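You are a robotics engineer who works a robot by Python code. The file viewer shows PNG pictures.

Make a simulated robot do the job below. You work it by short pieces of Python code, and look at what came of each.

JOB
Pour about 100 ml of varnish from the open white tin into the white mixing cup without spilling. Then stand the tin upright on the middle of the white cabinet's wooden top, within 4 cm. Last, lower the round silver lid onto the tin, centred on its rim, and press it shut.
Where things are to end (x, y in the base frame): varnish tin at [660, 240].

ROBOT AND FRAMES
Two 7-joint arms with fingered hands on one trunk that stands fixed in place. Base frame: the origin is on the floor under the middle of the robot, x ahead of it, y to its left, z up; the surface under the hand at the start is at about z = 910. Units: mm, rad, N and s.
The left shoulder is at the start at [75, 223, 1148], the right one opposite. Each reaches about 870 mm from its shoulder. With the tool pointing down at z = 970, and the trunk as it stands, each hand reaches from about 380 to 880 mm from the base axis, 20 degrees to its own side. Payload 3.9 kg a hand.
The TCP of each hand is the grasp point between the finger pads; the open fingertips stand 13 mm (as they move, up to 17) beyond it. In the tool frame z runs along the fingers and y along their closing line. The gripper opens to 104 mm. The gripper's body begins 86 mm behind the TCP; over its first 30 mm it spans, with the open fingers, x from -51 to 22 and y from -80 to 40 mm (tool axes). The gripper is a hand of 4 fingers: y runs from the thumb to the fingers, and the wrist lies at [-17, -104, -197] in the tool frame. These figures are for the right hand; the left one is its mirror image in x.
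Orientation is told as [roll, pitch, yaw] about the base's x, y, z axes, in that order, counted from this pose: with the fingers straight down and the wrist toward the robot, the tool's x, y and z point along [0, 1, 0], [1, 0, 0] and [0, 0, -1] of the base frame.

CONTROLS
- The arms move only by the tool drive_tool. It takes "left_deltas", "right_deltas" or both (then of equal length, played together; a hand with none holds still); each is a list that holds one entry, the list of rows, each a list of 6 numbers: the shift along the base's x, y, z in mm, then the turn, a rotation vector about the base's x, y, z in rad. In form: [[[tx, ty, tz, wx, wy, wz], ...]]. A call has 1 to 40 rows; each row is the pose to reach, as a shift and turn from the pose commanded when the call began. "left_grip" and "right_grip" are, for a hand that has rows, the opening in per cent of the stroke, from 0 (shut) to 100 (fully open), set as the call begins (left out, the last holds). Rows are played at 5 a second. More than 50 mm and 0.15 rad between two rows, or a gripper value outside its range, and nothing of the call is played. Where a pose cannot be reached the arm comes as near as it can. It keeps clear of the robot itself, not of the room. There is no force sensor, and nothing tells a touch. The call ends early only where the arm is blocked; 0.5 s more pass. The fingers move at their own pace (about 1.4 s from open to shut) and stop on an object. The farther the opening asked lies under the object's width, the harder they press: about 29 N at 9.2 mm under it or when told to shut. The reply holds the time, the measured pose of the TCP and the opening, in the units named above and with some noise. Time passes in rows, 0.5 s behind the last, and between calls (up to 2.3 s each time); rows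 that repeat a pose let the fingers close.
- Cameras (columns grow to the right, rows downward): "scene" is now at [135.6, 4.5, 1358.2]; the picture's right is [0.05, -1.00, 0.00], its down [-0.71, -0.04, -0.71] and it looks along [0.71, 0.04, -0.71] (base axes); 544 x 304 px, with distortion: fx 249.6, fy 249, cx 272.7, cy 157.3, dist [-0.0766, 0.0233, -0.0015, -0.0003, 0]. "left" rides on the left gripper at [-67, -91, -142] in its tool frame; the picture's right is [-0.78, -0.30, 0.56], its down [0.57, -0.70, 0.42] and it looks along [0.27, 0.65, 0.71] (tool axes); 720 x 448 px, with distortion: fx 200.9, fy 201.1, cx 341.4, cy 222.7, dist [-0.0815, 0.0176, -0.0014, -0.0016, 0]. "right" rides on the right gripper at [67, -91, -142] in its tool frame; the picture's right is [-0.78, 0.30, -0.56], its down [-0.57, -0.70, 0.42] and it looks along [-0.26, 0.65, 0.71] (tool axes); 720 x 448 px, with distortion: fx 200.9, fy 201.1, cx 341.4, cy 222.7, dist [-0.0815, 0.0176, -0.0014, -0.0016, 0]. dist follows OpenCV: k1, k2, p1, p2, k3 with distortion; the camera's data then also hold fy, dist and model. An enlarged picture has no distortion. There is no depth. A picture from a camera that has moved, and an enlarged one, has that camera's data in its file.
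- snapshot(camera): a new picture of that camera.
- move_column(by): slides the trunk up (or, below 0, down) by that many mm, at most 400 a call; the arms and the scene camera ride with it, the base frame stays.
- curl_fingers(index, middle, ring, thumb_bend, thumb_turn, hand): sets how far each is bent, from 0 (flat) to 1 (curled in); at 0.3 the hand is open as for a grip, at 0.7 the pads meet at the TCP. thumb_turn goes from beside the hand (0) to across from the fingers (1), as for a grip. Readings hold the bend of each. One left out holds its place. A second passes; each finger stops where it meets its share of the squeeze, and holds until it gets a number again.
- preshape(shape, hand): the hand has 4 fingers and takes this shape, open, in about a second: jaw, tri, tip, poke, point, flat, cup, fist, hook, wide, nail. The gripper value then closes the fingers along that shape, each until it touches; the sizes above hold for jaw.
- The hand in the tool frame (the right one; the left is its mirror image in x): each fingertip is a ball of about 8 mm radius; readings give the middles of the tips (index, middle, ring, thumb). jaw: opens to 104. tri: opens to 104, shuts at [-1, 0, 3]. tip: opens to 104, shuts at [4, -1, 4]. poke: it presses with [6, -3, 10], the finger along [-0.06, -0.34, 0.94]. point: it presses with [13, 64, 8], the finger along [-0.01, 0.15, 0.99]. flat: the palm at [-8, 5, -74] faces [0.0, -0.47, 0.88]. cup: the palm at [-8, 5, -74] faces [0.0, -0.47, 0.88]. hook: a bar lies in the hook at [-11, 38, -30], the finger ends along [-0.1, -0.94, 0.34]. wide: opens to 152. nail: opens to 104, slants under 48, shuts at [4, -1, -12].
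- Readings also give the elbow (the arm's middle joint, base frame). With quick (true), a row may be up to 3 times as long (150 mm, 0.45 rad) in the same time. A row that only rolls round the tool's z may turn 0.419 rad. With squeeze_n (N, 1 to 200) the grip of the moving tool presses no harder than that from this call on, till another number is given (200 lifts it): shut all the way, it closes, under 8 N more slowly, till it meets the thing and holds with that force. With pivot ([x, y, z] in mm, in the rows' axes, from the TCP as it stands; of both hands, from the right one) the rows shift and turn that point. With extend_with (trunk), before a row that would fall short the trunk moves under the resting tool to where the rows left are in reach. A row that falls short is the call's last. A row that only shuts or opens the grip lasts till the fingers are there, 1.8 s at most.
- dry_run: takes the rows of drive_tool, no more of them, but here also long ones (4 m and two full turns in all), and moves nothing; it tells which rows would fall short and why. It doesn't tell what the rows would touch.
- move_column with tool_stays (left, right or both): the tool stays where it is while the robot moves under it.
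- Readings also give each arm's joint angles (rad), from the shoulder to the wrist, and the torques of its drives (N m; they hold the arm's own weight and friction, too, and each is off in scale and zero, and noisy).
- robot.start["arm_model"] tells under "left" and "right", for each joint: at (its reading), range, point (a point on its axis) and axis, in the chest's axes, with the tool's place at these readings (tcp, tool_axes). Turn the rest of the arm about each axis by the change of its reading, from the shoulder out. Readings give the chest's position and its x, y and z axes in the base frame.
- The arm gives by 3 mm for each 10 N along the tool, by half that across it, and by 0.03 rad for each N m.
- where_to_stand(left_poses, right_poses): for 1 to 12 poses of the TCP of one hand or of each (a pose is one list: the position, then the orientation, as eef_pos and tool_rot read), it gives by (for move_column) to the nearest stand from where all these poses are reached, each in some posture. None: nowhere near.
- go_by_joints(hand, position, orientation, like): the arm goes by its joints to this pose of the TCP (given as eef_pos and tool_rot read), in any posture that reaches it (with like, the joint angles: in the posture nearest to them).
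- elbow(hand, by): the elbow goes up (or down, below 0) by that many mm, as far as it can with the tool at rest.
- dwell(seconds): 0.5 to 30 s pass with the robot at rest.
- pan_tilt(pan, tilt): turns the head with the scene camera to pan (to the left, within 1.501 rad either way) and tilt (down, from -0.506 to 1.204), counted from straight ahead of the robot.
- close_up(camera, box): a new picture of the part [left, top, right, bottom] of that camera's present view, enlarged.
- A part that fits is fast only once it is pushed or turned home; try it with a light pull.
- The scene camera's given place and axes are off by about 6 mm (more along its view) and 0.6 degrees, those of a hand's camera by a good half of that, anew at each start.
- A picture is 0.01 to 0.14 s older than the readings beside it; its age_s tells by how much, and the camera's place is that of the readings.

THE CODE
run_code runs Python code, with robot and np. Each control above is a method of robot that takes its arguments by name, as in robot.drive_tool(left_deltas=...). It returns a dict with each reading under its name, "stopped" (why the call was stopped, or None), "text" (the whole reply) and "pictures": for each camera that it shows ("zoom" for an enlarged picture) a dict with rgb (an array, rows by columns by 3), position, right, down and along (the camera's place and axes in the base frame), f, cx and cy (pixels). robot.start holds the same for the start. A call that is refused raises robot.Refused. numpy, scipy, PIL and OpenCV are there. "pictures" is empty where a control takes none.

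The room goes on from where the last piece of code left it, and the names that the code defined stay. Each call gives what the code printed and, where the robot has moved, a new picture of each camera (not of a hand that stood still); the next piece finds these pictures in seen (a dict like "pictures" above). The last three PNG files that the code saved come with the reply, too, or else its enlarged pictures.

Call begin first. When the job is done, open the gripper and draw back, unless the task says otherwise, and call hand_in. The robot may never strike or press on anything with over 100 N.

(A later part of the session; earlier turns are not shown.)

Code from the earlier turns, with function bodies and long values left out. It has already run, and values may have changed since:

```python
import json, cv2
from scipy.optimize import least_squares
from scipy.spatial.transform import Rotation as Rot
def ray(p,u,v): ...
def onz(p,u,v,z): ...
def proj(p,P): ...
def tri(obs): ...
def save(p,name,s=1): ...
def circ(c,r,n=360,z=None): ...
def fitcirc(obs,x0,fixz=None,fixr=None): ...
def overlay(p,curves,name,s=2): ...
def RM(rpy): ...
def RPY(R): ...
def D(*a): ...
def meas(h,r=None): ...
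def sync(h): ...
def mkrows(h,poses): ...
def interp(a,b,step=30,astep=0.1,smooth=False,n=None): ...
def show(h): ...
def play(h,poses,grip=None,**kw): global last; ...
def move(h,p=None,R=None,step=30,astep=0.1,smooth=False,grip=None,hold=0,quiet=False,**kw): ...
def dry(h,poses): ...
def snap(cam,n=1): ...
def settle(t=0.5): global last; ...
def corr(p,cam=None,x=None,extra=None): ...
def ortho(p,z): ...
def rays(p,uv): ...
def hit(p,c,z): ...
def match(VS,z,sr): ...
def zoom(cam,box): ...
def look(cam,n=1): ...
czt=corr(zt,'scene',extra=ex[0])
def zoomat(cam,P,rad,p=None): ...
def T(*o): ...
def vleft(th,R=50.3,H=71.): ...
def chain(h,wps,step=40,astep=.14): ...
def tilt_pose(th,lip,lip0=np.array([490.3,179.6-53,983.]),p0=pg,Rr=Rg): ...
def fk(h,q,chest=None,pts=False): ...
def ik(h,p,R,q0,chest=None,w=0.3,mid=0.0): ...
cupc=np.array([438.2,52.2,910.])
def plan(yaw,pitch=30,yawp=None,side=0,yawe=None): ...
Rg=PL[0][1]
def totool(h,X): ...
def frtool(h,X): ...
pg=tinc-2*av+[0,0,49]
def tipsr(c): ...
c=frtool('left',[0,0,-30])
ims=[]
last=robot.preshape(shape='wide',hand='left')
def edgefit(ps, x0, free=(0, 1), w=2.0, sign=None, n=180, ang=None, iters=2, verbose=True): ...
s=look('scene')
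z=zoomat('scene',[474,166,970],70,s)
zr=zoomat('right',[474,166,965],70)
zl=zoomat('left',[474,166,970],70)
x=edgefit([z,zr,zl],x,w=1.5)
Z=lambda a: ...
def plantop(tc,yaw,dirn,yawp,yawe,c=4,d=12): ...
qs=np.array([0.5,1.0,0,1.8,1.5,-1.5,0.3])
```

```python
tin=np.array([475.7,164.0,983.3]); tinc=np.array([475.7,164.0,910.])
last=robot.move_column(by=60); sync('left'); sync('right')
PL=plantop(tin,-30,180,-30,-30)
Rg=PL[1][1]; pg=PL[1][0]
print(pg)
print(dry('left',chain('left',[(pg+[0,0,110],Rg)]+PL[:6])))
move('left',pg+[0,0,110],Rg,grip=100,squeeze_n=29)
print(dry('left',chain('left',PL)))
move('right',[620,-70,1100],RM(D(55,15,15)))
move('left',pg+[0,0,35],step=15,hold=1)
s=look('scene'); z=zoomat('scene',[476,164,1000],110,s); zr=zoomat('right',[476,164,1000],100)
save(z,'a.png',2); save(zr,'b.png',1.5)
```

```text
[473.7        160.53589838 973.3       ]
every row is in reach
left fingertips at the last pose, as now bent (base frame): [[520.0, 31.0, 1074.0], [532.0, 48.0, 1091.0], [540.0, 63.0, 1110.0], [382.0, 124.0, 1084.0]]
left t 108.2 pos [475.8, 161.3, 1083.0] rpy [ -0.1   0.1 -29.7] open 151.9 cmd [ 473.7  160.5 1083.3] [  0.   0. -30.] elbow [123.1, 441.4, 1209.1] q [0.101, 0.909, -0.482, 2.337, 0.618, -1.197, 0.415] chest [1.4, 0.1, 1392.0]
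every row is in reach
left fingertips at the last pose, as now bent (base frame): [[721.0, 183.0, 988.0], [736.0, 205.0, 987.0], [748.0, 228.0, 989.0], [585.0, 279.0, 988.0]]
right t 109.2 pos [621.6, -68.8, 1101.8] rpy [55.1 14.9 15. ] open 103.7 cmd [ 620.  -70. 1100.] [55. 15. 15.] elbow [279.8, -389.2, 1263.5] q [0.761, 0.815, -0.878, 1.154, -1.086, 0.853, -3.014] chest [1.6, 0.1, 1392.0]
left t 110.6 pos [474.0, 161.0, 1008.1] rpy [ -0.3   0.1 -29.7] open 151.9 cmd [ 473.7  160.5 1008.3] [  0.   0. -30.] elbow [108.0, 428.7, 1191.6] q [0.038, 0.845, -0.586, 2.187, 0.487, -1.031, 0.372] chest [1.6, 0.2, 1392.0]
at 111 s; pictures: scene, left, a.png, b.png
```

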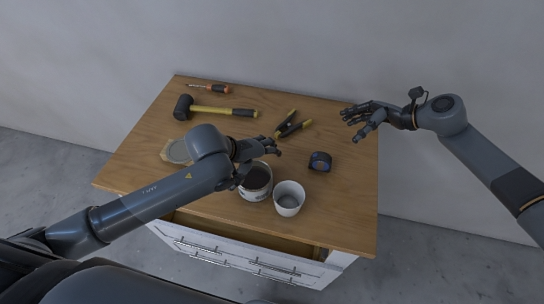

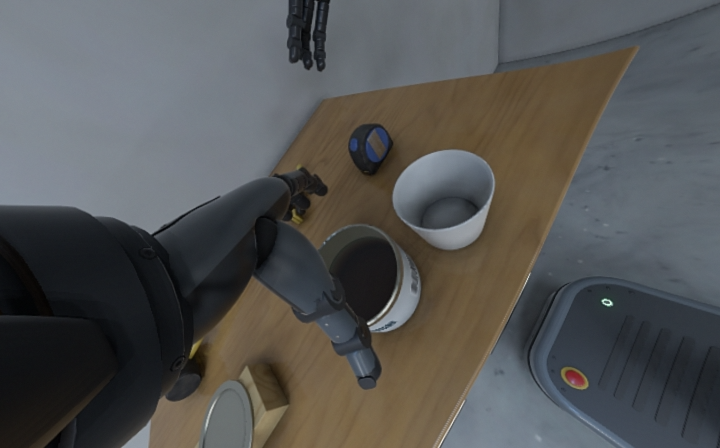

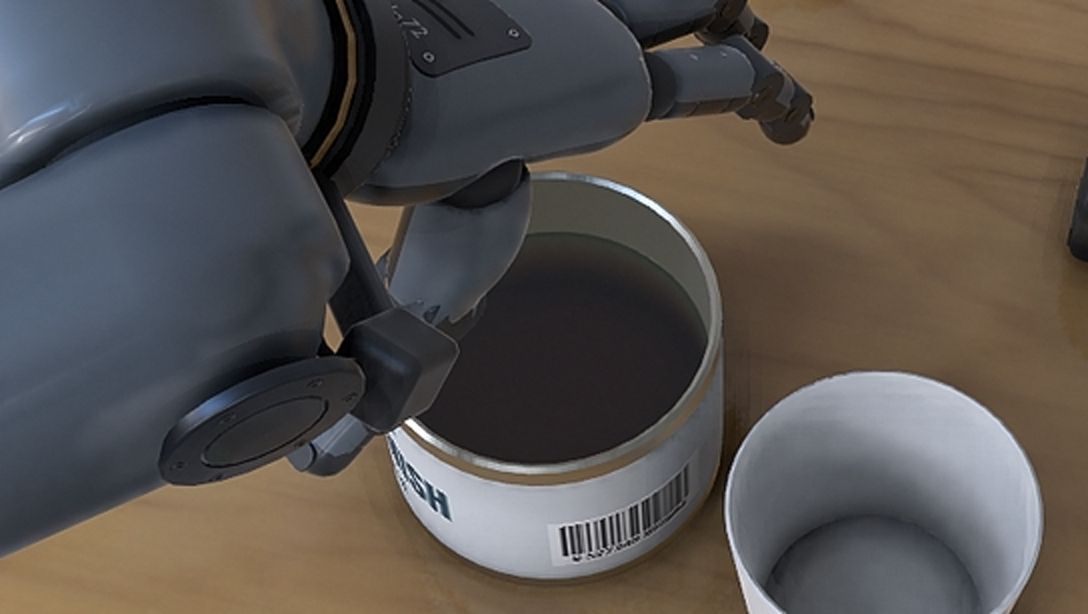

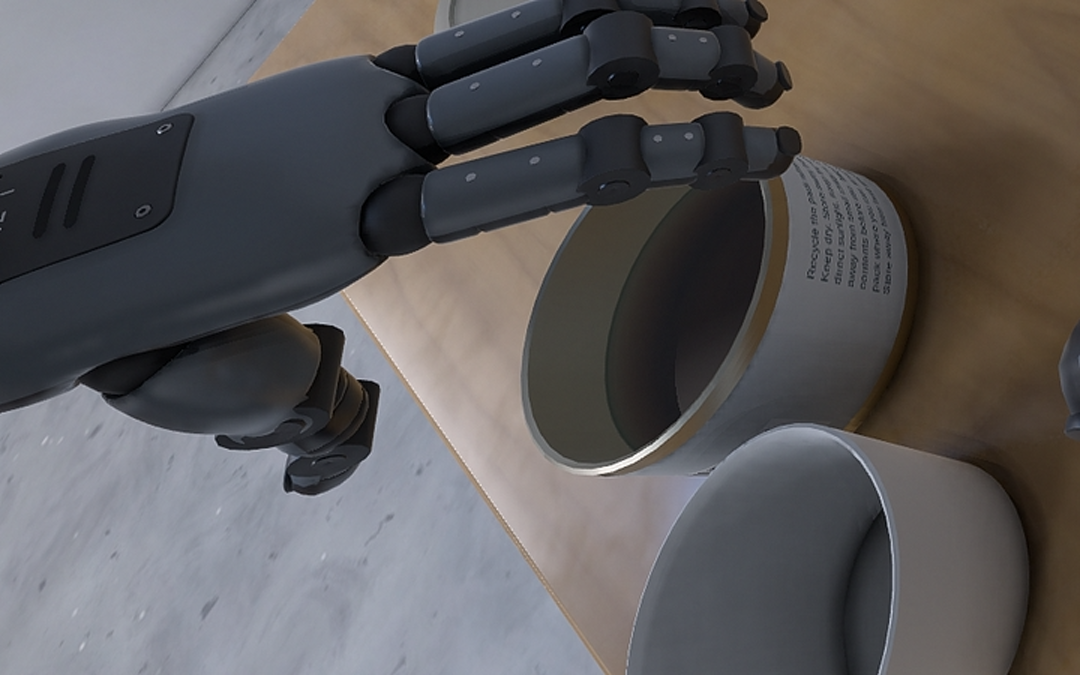

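```python
Rg=RM(D(0,3,-30)); pg=tin-Rg@np.array([4,3,-12.])
print(pg)
move('left',pg+[0,0,30],Rg,grip=86,hold=2)
print(last['left_fingertips'],last['left_bend'])
move('left',pg,step=8,hold=2)
tipsr(tin)
s=look('scene'); zl=zoomat('left',tin,75); zr=zoomat('right',tin+[0,0,-5],85)
overlay(zl,[circ(tin,50.3,90)],'a.png',1.5); overlay(zr,[circ(tin,50.3,90)],'b.png',1.5)
```

```text
[470.56159315 162.34785842 971.47345345]
left t 111.7 pos [471.0, 164.6, 1000.3] rpy [  0.1   2.7 -29.7] open 135.6 cmd [ 470.6  162.3 1001.5] [  0.   3. -30.] elbow [112.5, 427.7, 1190.1] q [0.061, 0.843, -0.604, 2.176, 0.497, -1.077, 0.374] chest [1.4, 0.2, 1392.0]
[[-13.8, 71.2, -5.8], [10.9, 75.2, -6.3], [36.5, 73.5, -7.3], [0.0, -68.3, -1.9]] [0.24, 0.22, 0.21, 0.1, 0.97]
left t 113.0 pos [471.6, 162.2, 971.4] rpy [  0.1   2.7 -29.7] open 131.3 cmd [470.6 162.3 971.5] [  0.   3. -30.] elbow [107.9, 418.7, 1180.6] q [0.045, 0.812, -0.641, 2.103, 0.454, -1.011, 0.36] chest [1.6, 0.2, 1392.0]
tips [[-14.5, 71.7, -5.1], [11.4, 73.0, -4.2], [36.5, 73.5, -7.3], [0.2, -73.7, -4.9]] bend [0.23, 0.23, 0.21, 0.01, 0.97] open 131.3 r [71.5 70.9 78.3 76.1] z [973. 972. 975. 980.]
at 113 s; pictures: scene, left, a.png, b.png
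```

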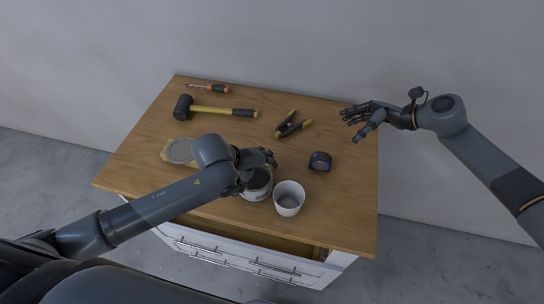

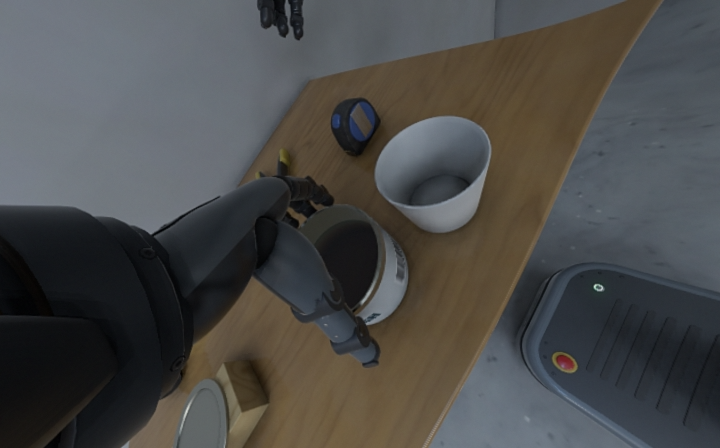

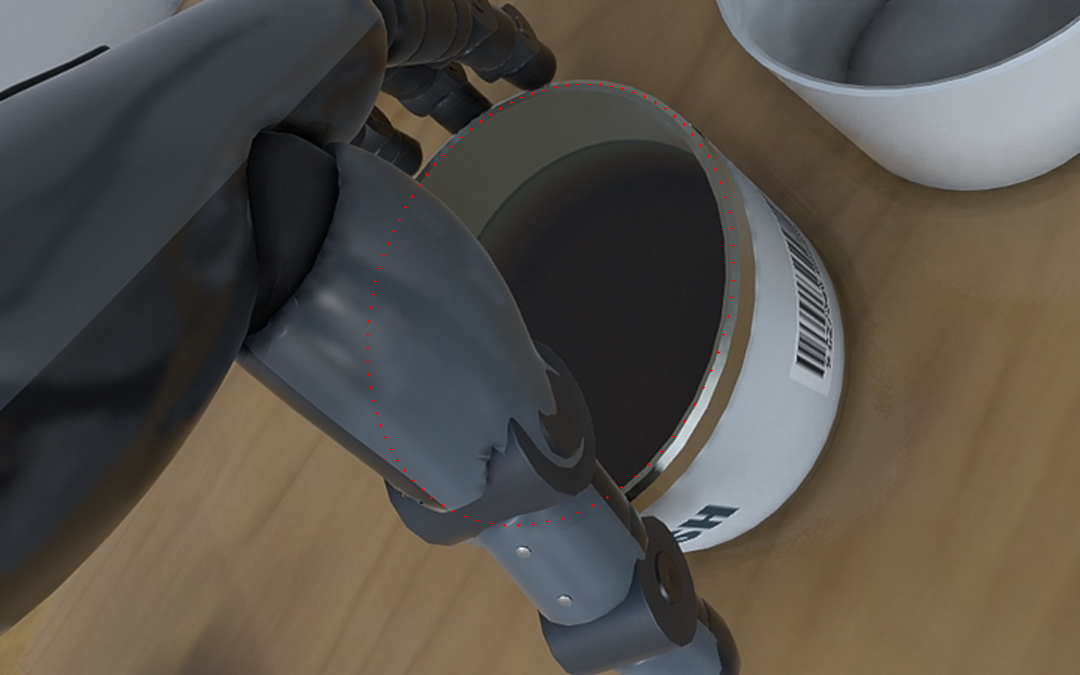

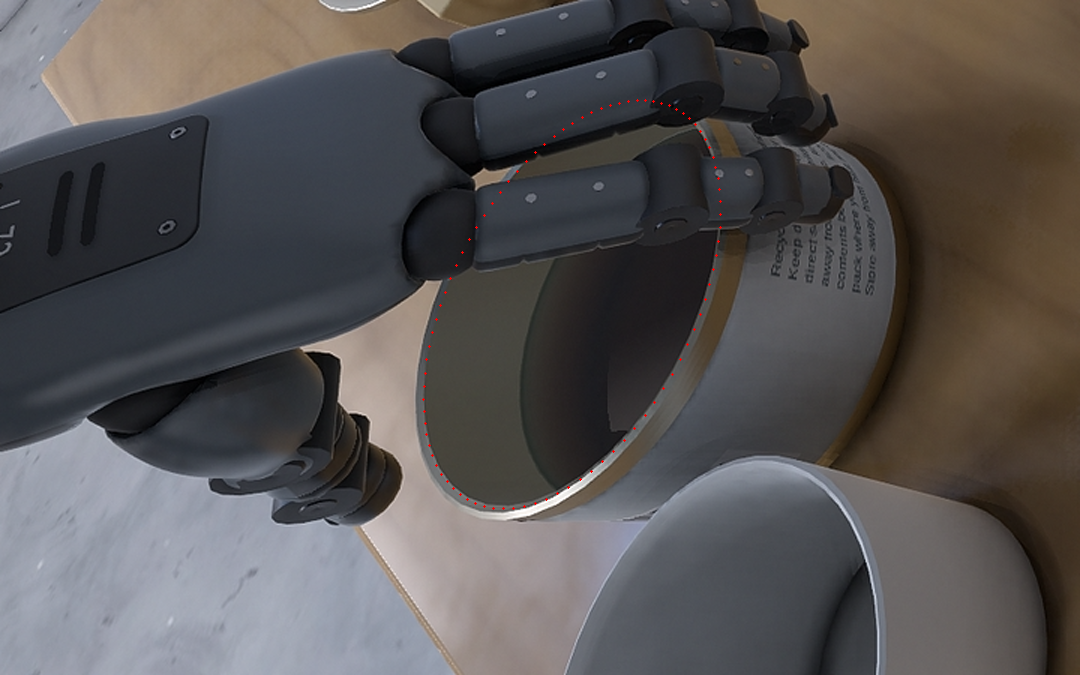

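```python
move('left',grip=0,hold=1,squeeze_n=29)
tipsr(tin); settle(1); tipsr(tin)
s=look('scene'); zl=zoomat('left',tin,75); zr=zoomat('right',tin+[0,0,-5],85)
overlay(zl,[circ(tin,50.3,90)],'a.png',1.5); overlay(zr,[circ(tin,50.3,90)],'b.png',1.5)
print(last['left_joint torques'])
```

```text
left t 115.5 pos [470.6, 162.2, 973.1] rpy [ -0.1   2.6 -29.7] open 103.8 cmd [470.6 162.3 971.5] [  0.   3. -30.] elbow [107.9, 418.7, 1180.6] q [0.045, 0.813, -0.637, 2.107, 0.456, -1.011, 0.36] chest [-1.3, -0.6, 1393.5]
tips [[-12.0, 60.2, 2.2], [11.2, 60.7, 3.4], [33.7, 54.3, 1.1], [0.7, -58.5, 2.6]] bend [0.3, 0.3, 0.35, 0.31, 0.99] open 103.8 r [58.8 57.4 58.7 62.2] z [968. 967. 970. 973.]
tips [[-12.0, 60.2, 2.2], [11.2, 60.7, 3.4], [33.7, 54.3, 1.1], [1.2, -57.3, 2.5]] bend [0.31, 0.3, 0.35, 0.3, 0.99] open 105.1 r [58.7 57.4 58.7 61. ] z [968. 967. 969. 973.]
[6.59, 4.06, 5.29, 6.63, -0.74, 0.34, -0.08]
at 117 s; pictures: scene, left, a.png, b.png
```

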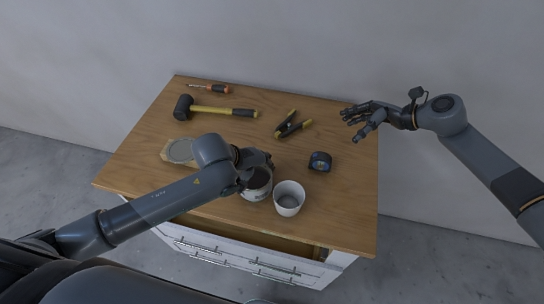

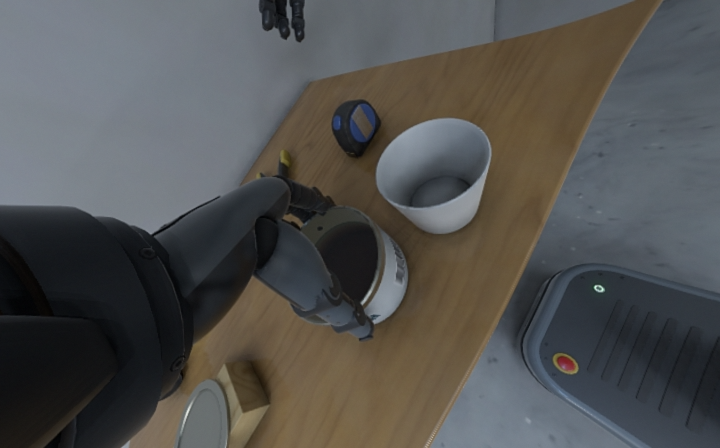

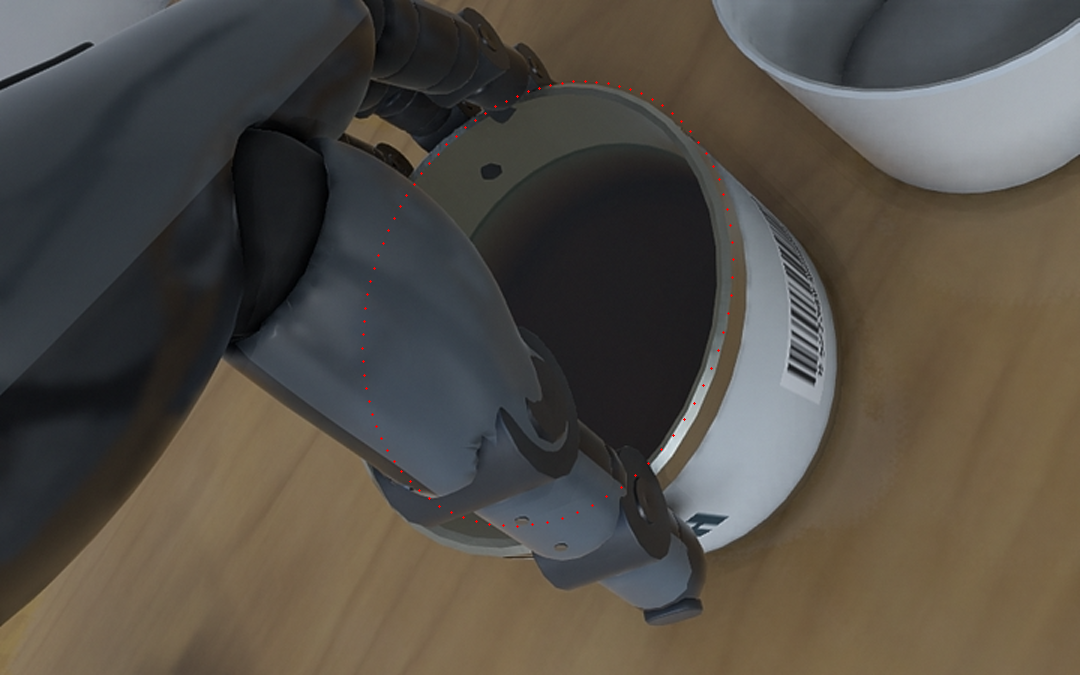

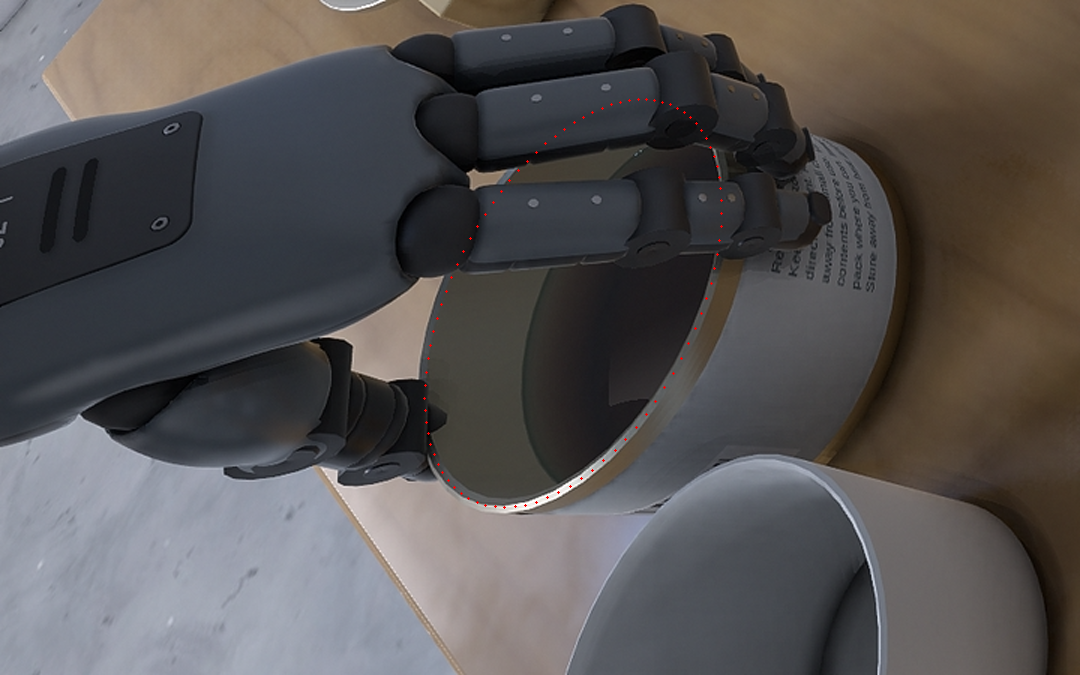

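```python
BOX=[290,190,430,345]
ref=zoom('left',BOX); ref_pose=meas('left')
move('left',pg+[0,0,12],step=3,hold=3); tipsr(tin)
a1=zoom('left',BOX); settle(6); tipsr(tin); a2=zoom('left',BOX)
print(last['left_joint torques'])
def crop(p): return p['rgb'][:,150:570]
save(np.hstack([crop(ref),crop(a1),crop(a2)]),'a.png',1.3)
save(zoomat('right',tin+[0,0,-25],85),'b.png',1.5)
save(zoomat('scene',tin+[0,0,-25],85),'c.png',1.5)
```

```text
left t 118.4 pos [470.5, 163.4, 983.6] rpy [  0.1   2.8 -29.7] open 98.5 cmd [470.6 162.3 983.5] [  0.   3. -30.] elbow [106.3, 425.3, 1185.6] q [0.049, 0.826, -0.625, 2.136, 0.471, -1.038, 0.365] chest [1.1, 0.6, 1393.0]
tips [[-11.6, 57.4, 3.3], [10.6, 57.4, 4.2], [33.8, 52.3, 0.2], [1.0, -58.4, 1.9]] bend [0.31, 0.32, 0.35, 0.32, 0.98] open 98.5 r [54.9 53.4 57.  62.7] z [977. 977. 981. 985.]
tips [[-11.8, 58.9, 2.5], [10.9, 59.7, 5.6], [33.8, 54.1, 2.3], [0.6, -55.3, 1.4]] bend [0.31, 0.31, 0.34, 0.33, 0.98] open 99.0 r [56.4 55.6 58.3 59.7] z [978. 975. 978. 985.]
[8.84, 3.71, 7.34, 9.15, -1.24, 0.98, -0.11]
at 125 s; pictures: scene, left, a.png, b.png, c.png
```

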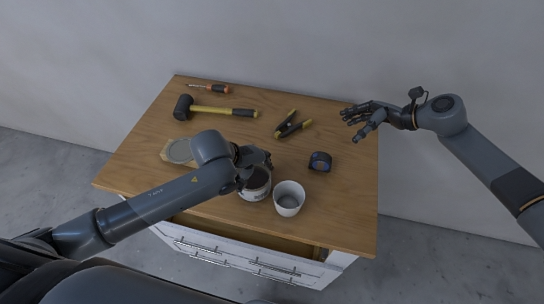

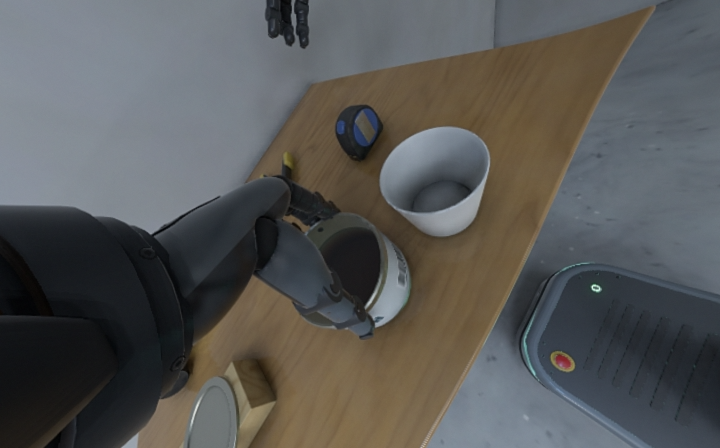

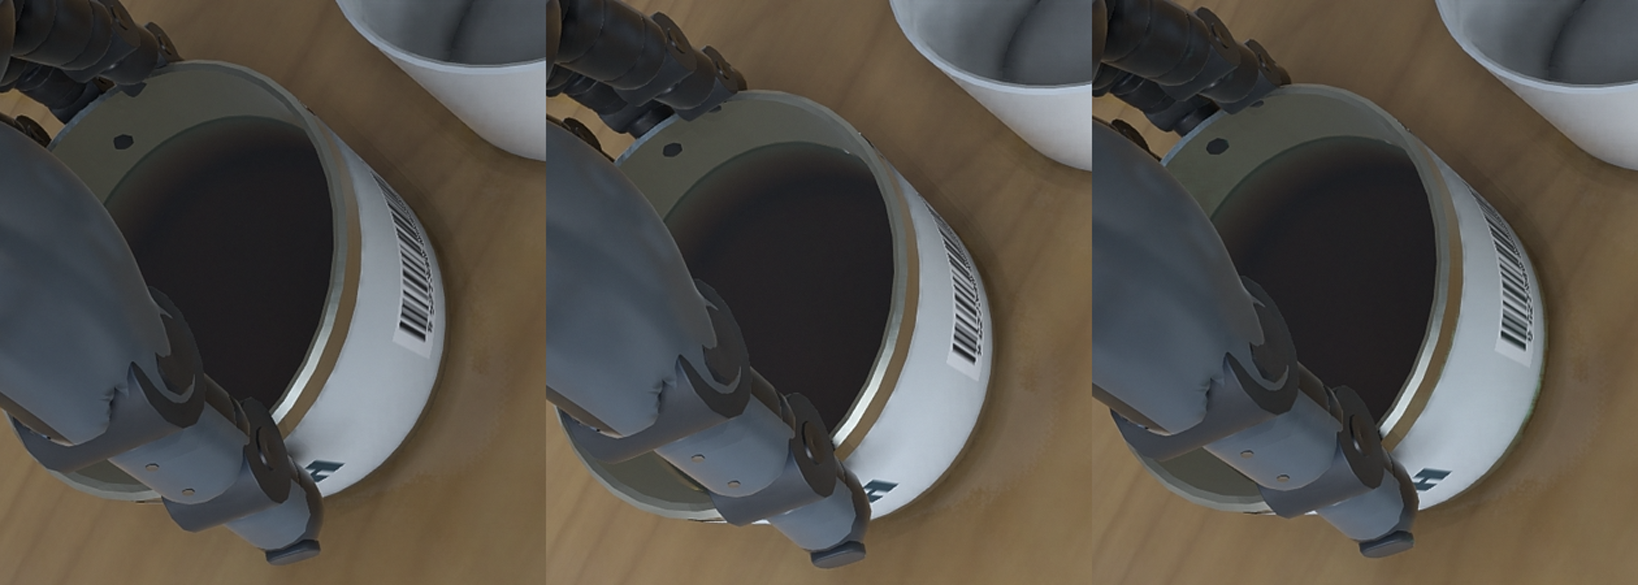

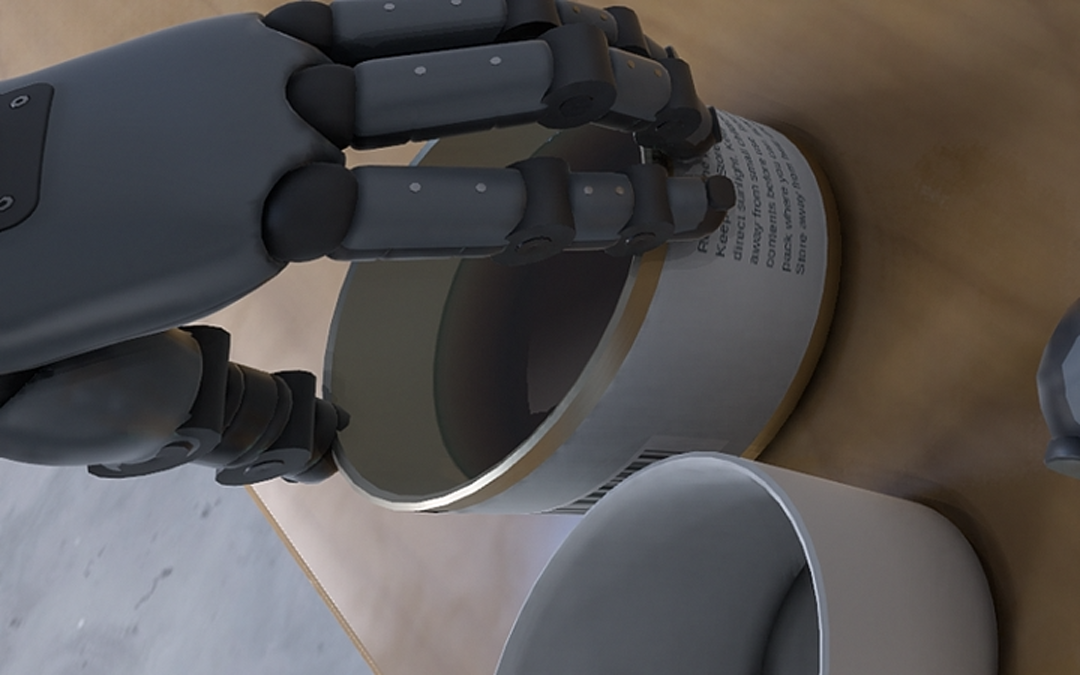

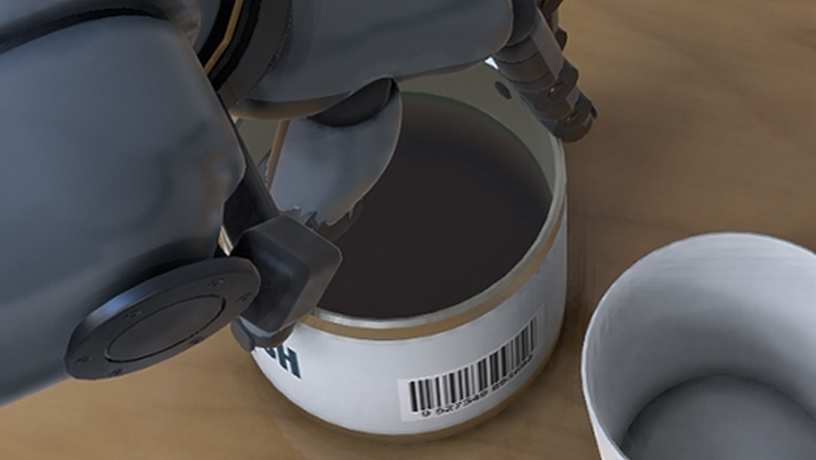

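```python
TR=[(50.3,0.),(52.8,-6.6),(52.8,-68.5)]
def tincurves(c,n,k=120,TRs=None):
    n=np.array(n,float);n/=np.linalg.norm(n); u=np.cross([0,1,0],n);u/=np.linalg.norm(u);v=np.cross(n,u)
    t=np.linspace(0,2*np.pi,k,endpoint=False); rad=np.outer(np.cos(t),u)+np.outer(np.sin(t),v)
    return [np.array(c)+r*rad+h*n for r,h in (TRs or TR)],rad
overlay(czt,tincurves([490.3,179.6,983.3],[0,0,1])[0],'a.png',1.5)
s=look('scene'); zl=zoomat('left',tin+[0,0,-15],80); zr=zoomat('right',tin+[0,0,-25],85); zs=zoomat('scene',tin+[0,0,-25],85,s)
overlay(zl,tincurves(tin,[0,0,1])[0],'b.png',1.5); overlay(zr,tincurves(tin,[0,0,1])[0],'c.png',1.5)
```

```text
at 125 s; pictures: a.png, b.png, c.png
```

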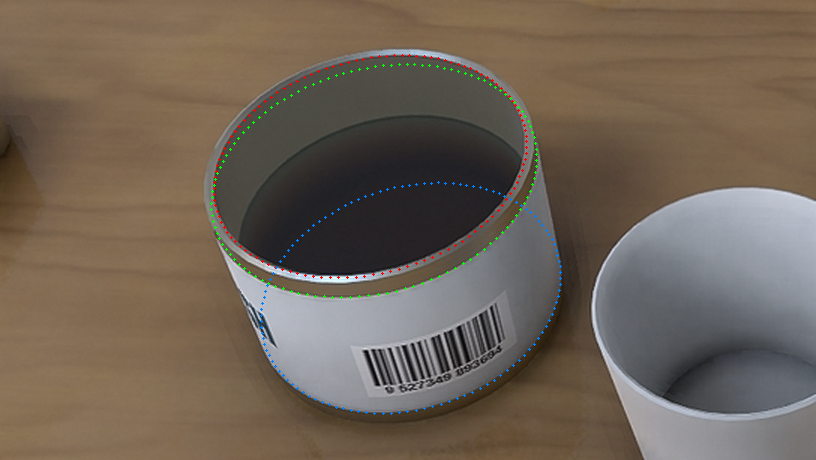

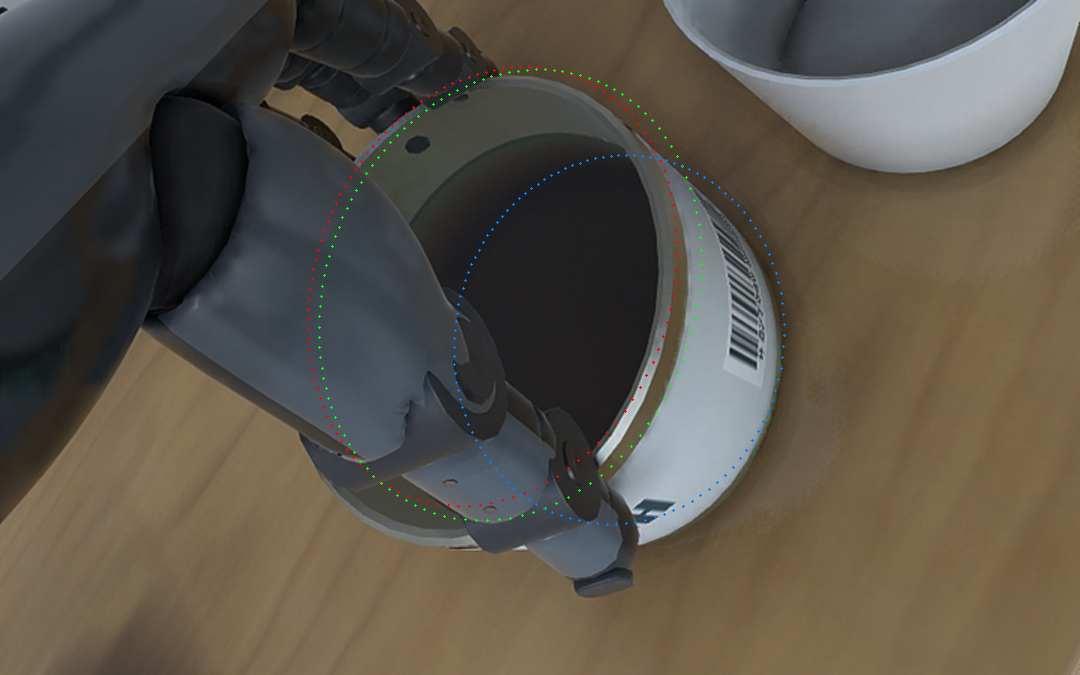

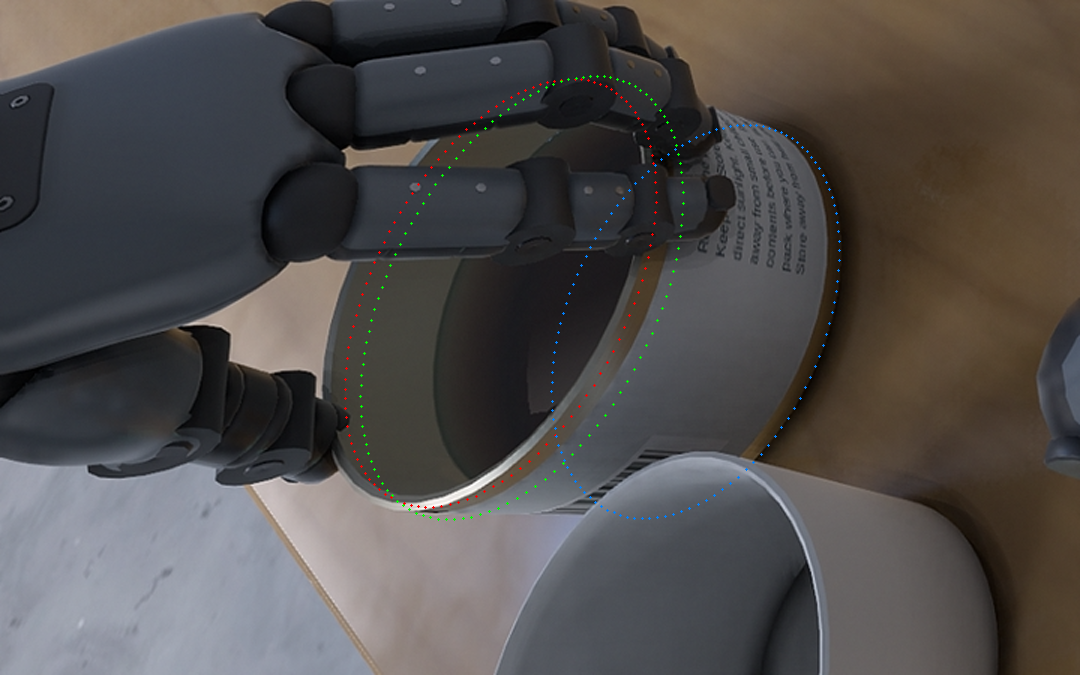

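```python
def fittin(obs,c0,n0=(0,0,1)):
    def res(x):
        n=np.array([x[3],x[4],1.]);n/=np.linalg.norm(n); o=[]
        for p,k,pts,s in obs:
            r,h=TR[k]; c=x[:3]+h*n
            d=rays(p,(np.array(pts,float)+.5)/s-.5)@np.array([p['right'],p['down'],p['along']])
            X=p['position']+d*(((c-p['position'])@n)/(d@n))[:,None]
            o.append(np.linalg.norm(X-c,axis=1)-r)
        return np.concatenate(o)
    o=least_squares(res,np.r_[c0,n0[0]/n0[2],n0[1]/n0[2]],loss='soft_l1',f_scale=.5)
    n=np.array([o.x[3],o.x[4],1.]);n/=np.linalg.norm(n)
    return o.x[:3],n,np.sqrt(np.mean(o.fun**2))
obs=[(zl,1,[(686,270),(682,335),(660,405),(625,465)],1.5),(zl,2,[(778,370),(762,440),(720,500),(680,528)],1.5),(zl,0,[(370,160),(440,105),(515,82),(590,106),(640,165),(657,260),(645,350),(600,443),(400,520),(340,480)],1.5),
(zr,1,[(668,260),(640,345),(590,420),(530,480),(470,507)],1.5),(zr,2,[(790,130),(820,190),(826,260),(810,340),(775,410),(745,450)],1.5),(zr,0,[(355,270),(333,350),(333,410),(370,480),(420,501),(480,478),(550,410),(605,320),(632,258)],1.5)]
c,n,e=fittin(obs,tin); print(c.round(1),np.degrees(n[:2]).round(1),e,'in tool',totool('left',c).round(1),(n@meas('left')[1]).round(3))
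for p,nm in((zs,'a'),(zl,'b'),(zr,'c')): overlay(p,tincurves(c,n)[0],nm+'.png',1.5)
print('lowest bottom z',c[2]-73.3*n[2]-53*np.hypot(*n[:2]))
F=frtool('left',last['left_fingertips']); print('tip depth',((F-c)@n).round(1),'r',np.linalg.norm(np.cross(F-c,n),axis=1).round(1))
```

```text
[475.6 168.8 983.3] [ 1.5 -0.9] 1.17451719135459 in tool [7.2 1.8 0. ] [-0.    -0.018 -1.   ]
lowest bottom z 908.4203107603263
tip depth [-3.5 -6.7 -3.3 -0.3] r [60.1 57.9 58.6 57.5]
at 125 s; pictures: a.png, b.png, c.png
```

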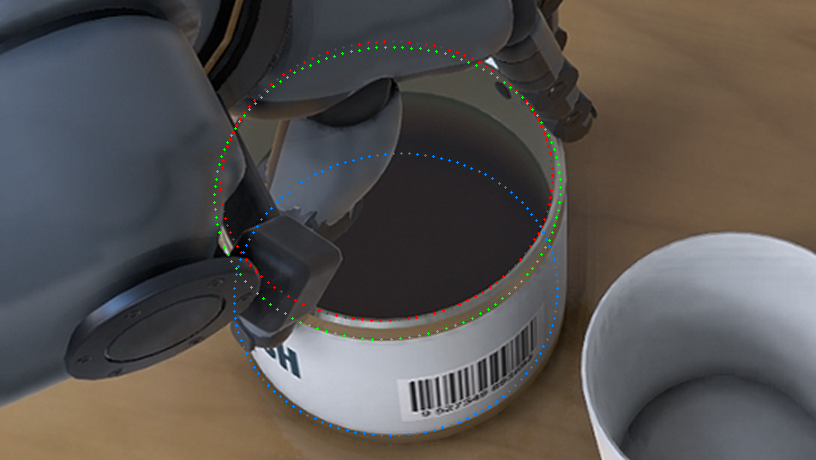

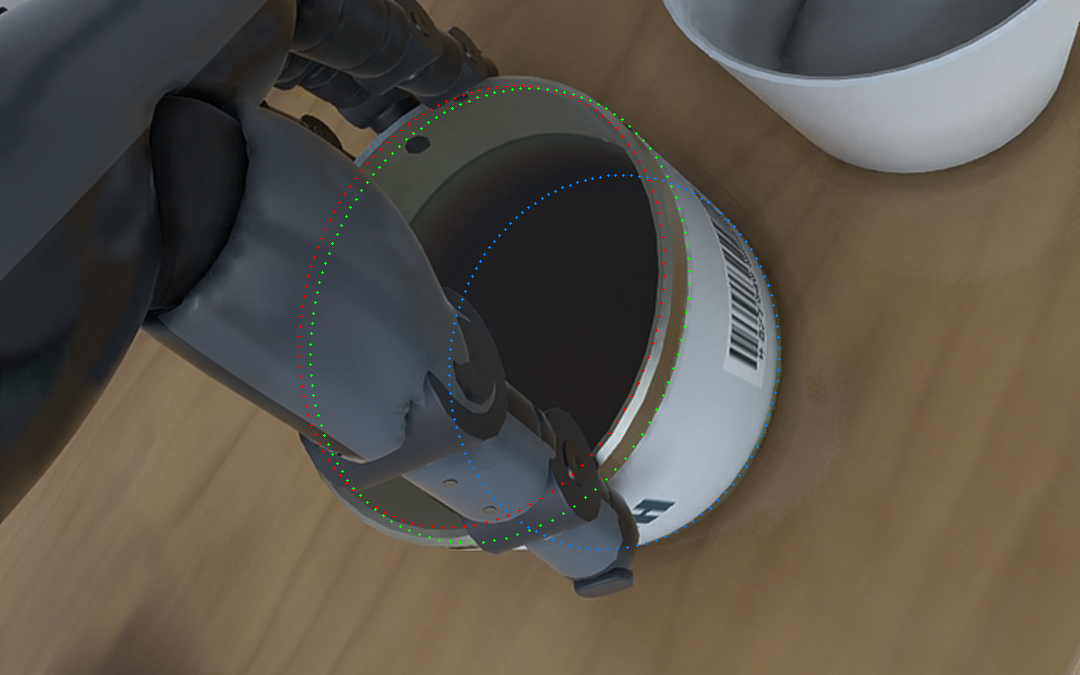

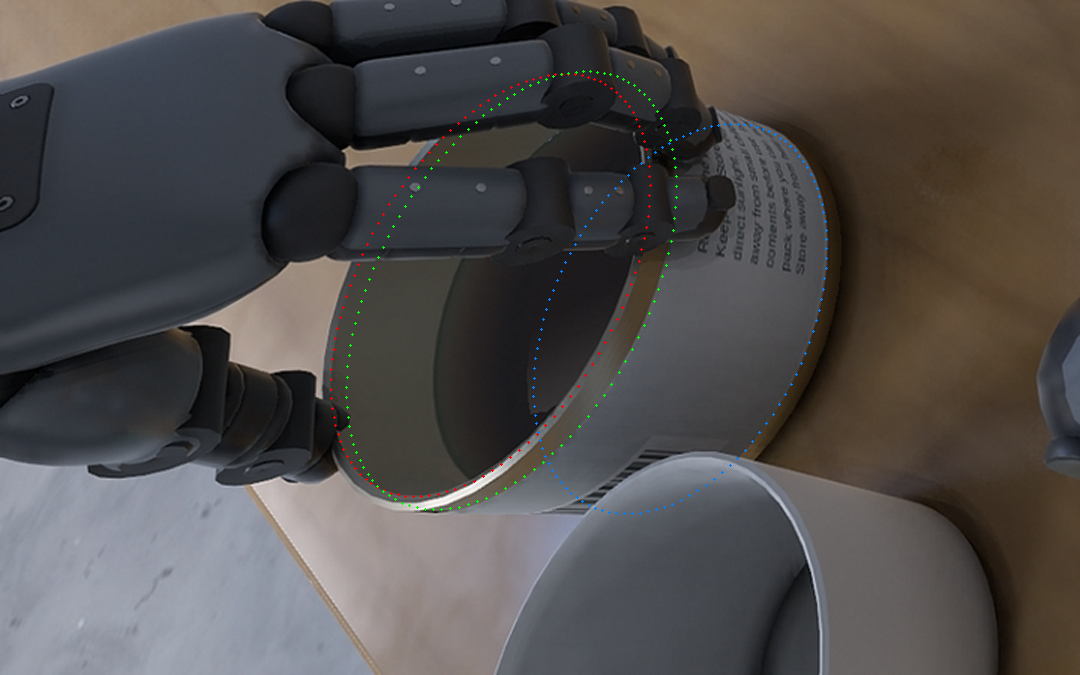

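```python
ims=[]
for i in range(6):
    settle(0.5); print(last['t'],last['left_fingertips'],last['left_opening'],last['left_eef_pos'],last['left_joint torques'])
    ims.append(crop(zoom('left',BOX)))
save(np.vstack([np.hstack(ims[:3]),np.hstack(ims[3:])]),'a.png')
save(zoomat('right',[476,166,925],60),'b.png',1.5)
save(zoomat('scene',[440,166,915],45),'c.png',1.5)
```

```text
125.2 [[-11.8, 58.9, 2.5], [10.9, 59.7, 5.6], [33.8, 54.1, 2.3], [0.6, -55.3, 1.4]] 99.1 [470.4, 163.4, 983.4] [9.16, 3.26, 7.13, 8.87, -1.25, 1.0, -0.11]
125.7 [[-11.8, 58.9, 2.5], [10.9, 59.7, 5.6], [33.8, 54.1, 2.3], [0.6, -55.3, 1.4]] 99.1 [470.4, 163.4, 983.4] [8.77, 3.38, 7.0, 9.45, -1.19, 0.96, -0.06]
126.2 [[-11.8, 58.9, 2.5], [10.9, 59.7, 5.6], [33.8, 54.1, 2.3], [0.6, -55.3, 1.4]] 99.1 [470.4, 163.4, 983.4] [8.7, 3.53, 6.93, 8.8, -1.2, 0.98, -0.05]
126.8 [[-11.8, 58.9, 2.5], [10.9, 59.7, 5.6], [33.8, 54.1, 2.3], [0.6, -55.3, 1.4]] 99.0 [470.4, 163.4, 983.4] [8.72, 3.35, 7.25, 9.28, -1.25, 0.98, -0.08]
127.3 [[-11.8, 58.9, 2.5], [10.9, 59.7, 5.6], [33.8, 54.1, 2.3], [0.6, -55.3, 1.4]] 99.2 [470.4, 163.4, 983.4] [9.03, 3.62, 7.21, 9.23, -1.21, 0.99, -0.09]
127.8 [[-11.8, 58.9, 2.5], [10.9, 59.7, 5.6], [33.8, 54.1, 2.3], [0.6, -55.3, 1.4]] 98.8 [470.4, 163.4, 983.4] [8.87, 3.94, 7.2, 8.79, -1.19, 1.03, -0.11]
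at 128 s; pictures: scene, a.png, b.png, c.png
```

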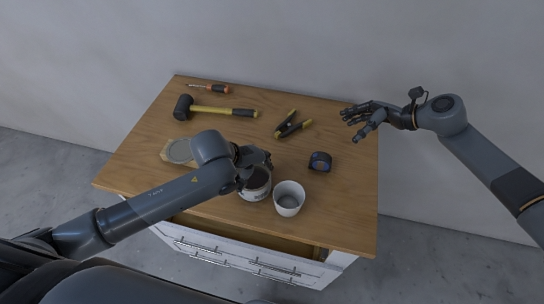

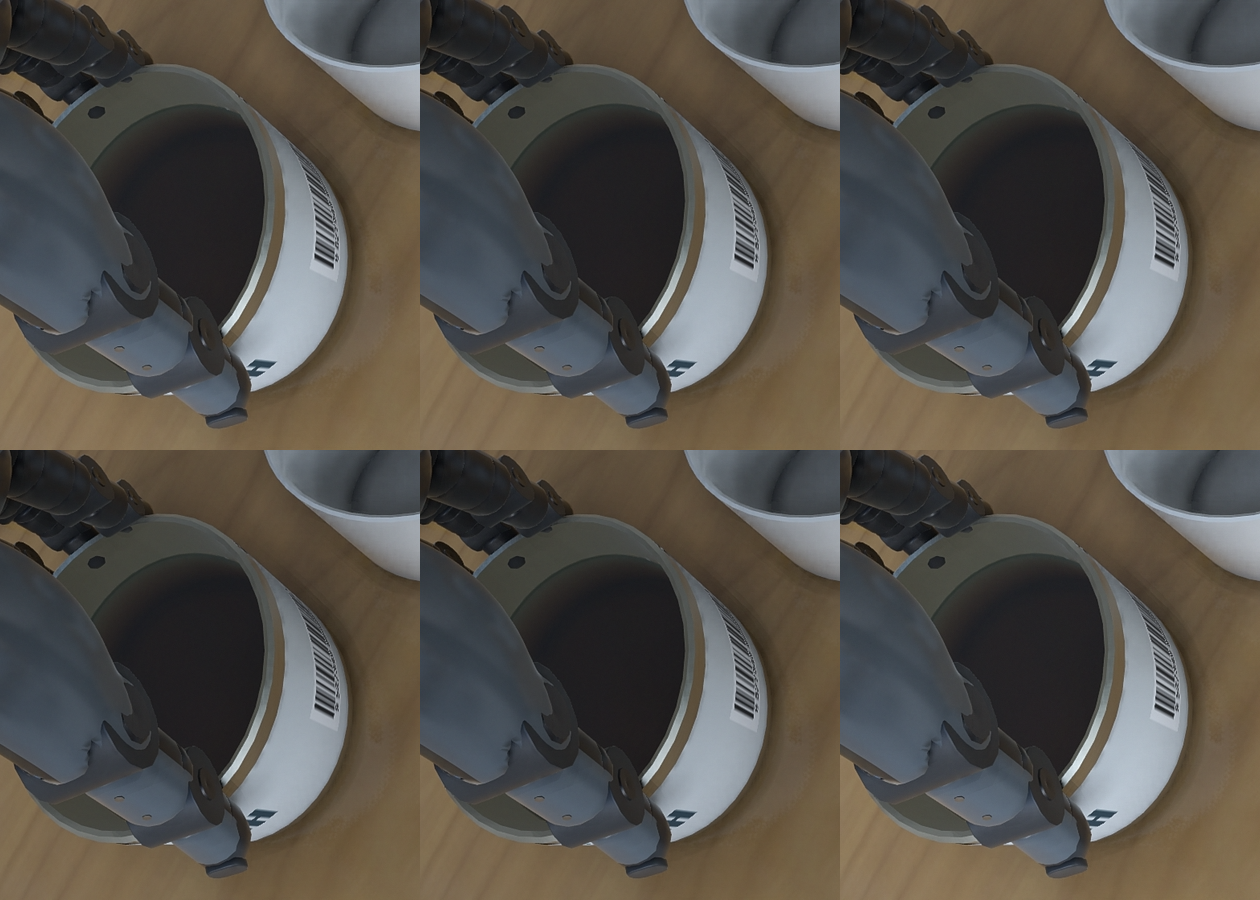

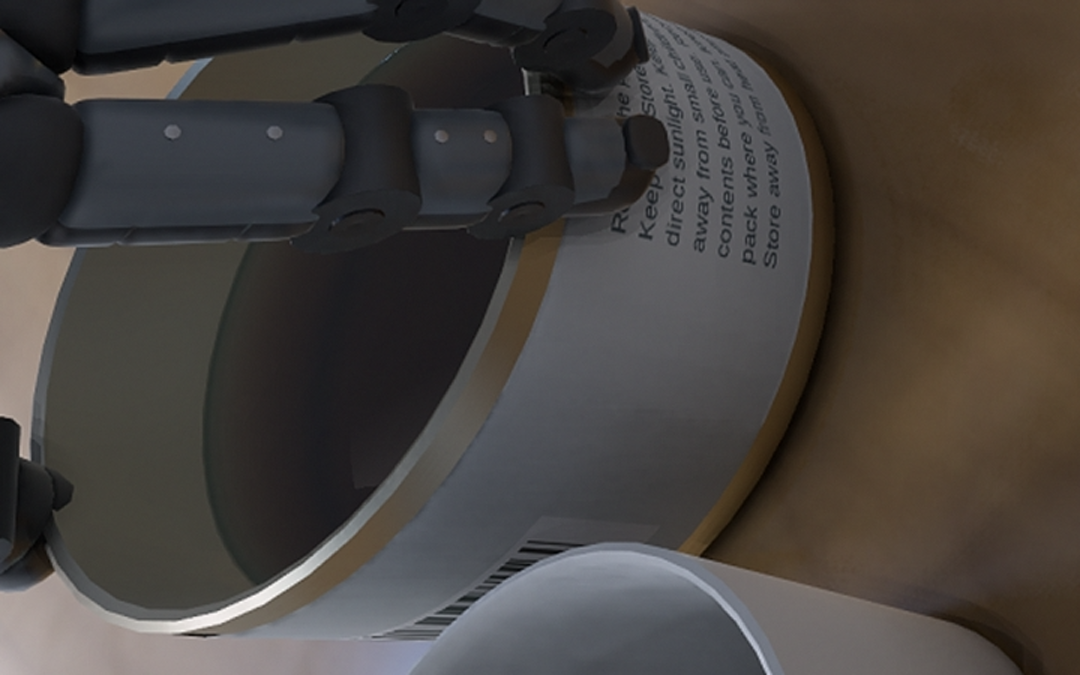

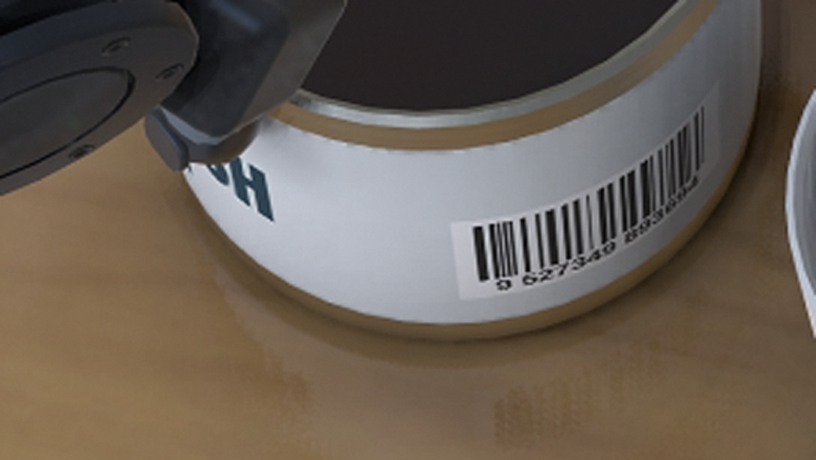

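```python
def track(a,b,pts,h=22,sr=40):
    A=cv2.cvtColor(a['rgb'],cv2.COLOR_RGB2GRAY);B=cv2.cvtColor(b['rgb'],cv2.COLOR_RGB2GRAY); o=[]
    B=cv2.copyMakeBorder(B,sr,sr,sr,sr,cv2.BORDER_REPLICATE)
    for u,v in pts:
        c=cv2.matchTemplate(B[v-h:v+h+1+2*sr,u-h:u+h+1+2*sr],A[v-h:v+h+1,u-h:u+h+1],cv2.TM_CCOEFF_NORMED)
        k=np.unravel_index(c.argmax(),c.shape); o.append((int(k[1]-sr),int(k[0]-sr),round(float(c[k]),2)))
    return o
b0=zoom('left',BOX); print(b0['f'])
PT=[(473,268),(412,366),(250,90)]
move('left',pg+[0,0,17],step=2,hold=3); tipsr(tin); b1=zoom('left',BOX); print(track(b0,b1,PT),last['left_joint torques'])
settle(3); tipsr(tin); b2=zoom('left',BOX); print(track(b0,b2,PT),last['left_joint torques'])
save(np.hstack([crop(b0),crop(b1),crop(b2)]),'a.png',1.3)
save(zoomat('right',[476,166,925],60),'b.png',1.5)
save(zoomat('scene',[440,166,915],45),'c.png',1.5)
```

```text
559.2
left t 129.5 pos [470.4, 163.1, 988.4] rpy [  0.1   2.8 -29.7] open 98.9 cmd [470.6 162.3 988.5] [  0.   3. -30.] elbow [111.2, 423.4, 1185.8] q [0.052, 0.831, -0.62, 2.147, 0.478, -1.049, 0.367] chest [1.1, 0.6, 1393.0]
tips [[-11.8, 58.9, 2.5], [10.9, 59.7, 5.6], [33.8, 54.1, 2.3], [0.6, -55.3, 1.4]] bend [0.31, 0.31, 0.34, 0.33, 0.98] open 98.9 r [56.6 55.7 58.3 59.5] z [983. 980. 983. 990.]
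[(-1, 1, 0.97), (0, 0, 0.97), (0, 0, 0.99)] [8.98, 3.33, 6.83, 9.13, -1.23, 0.94, -0.06]
tips [[-11.8, 58.9, 2.5], [10.9, 59.7, 5.6], [33.8, 54.1, 2.3], [0.6, -55.3, 1.4]] bend [0.31, 0.31, 0.34, 0.33, 0.98] open 98.9 r [56.7 55.7 58.3 59.5] z [983. 980. 983. 990.]
[(-1, 1, 0.97), (-1, 1, 0.97), (0, 1, 0.97)] [9.15, 3.44, 7.2, 9.05, -1.22, 1.04, -0.07]
at 132 s; pictures: scene, left, a.png, b.png, c.png
```

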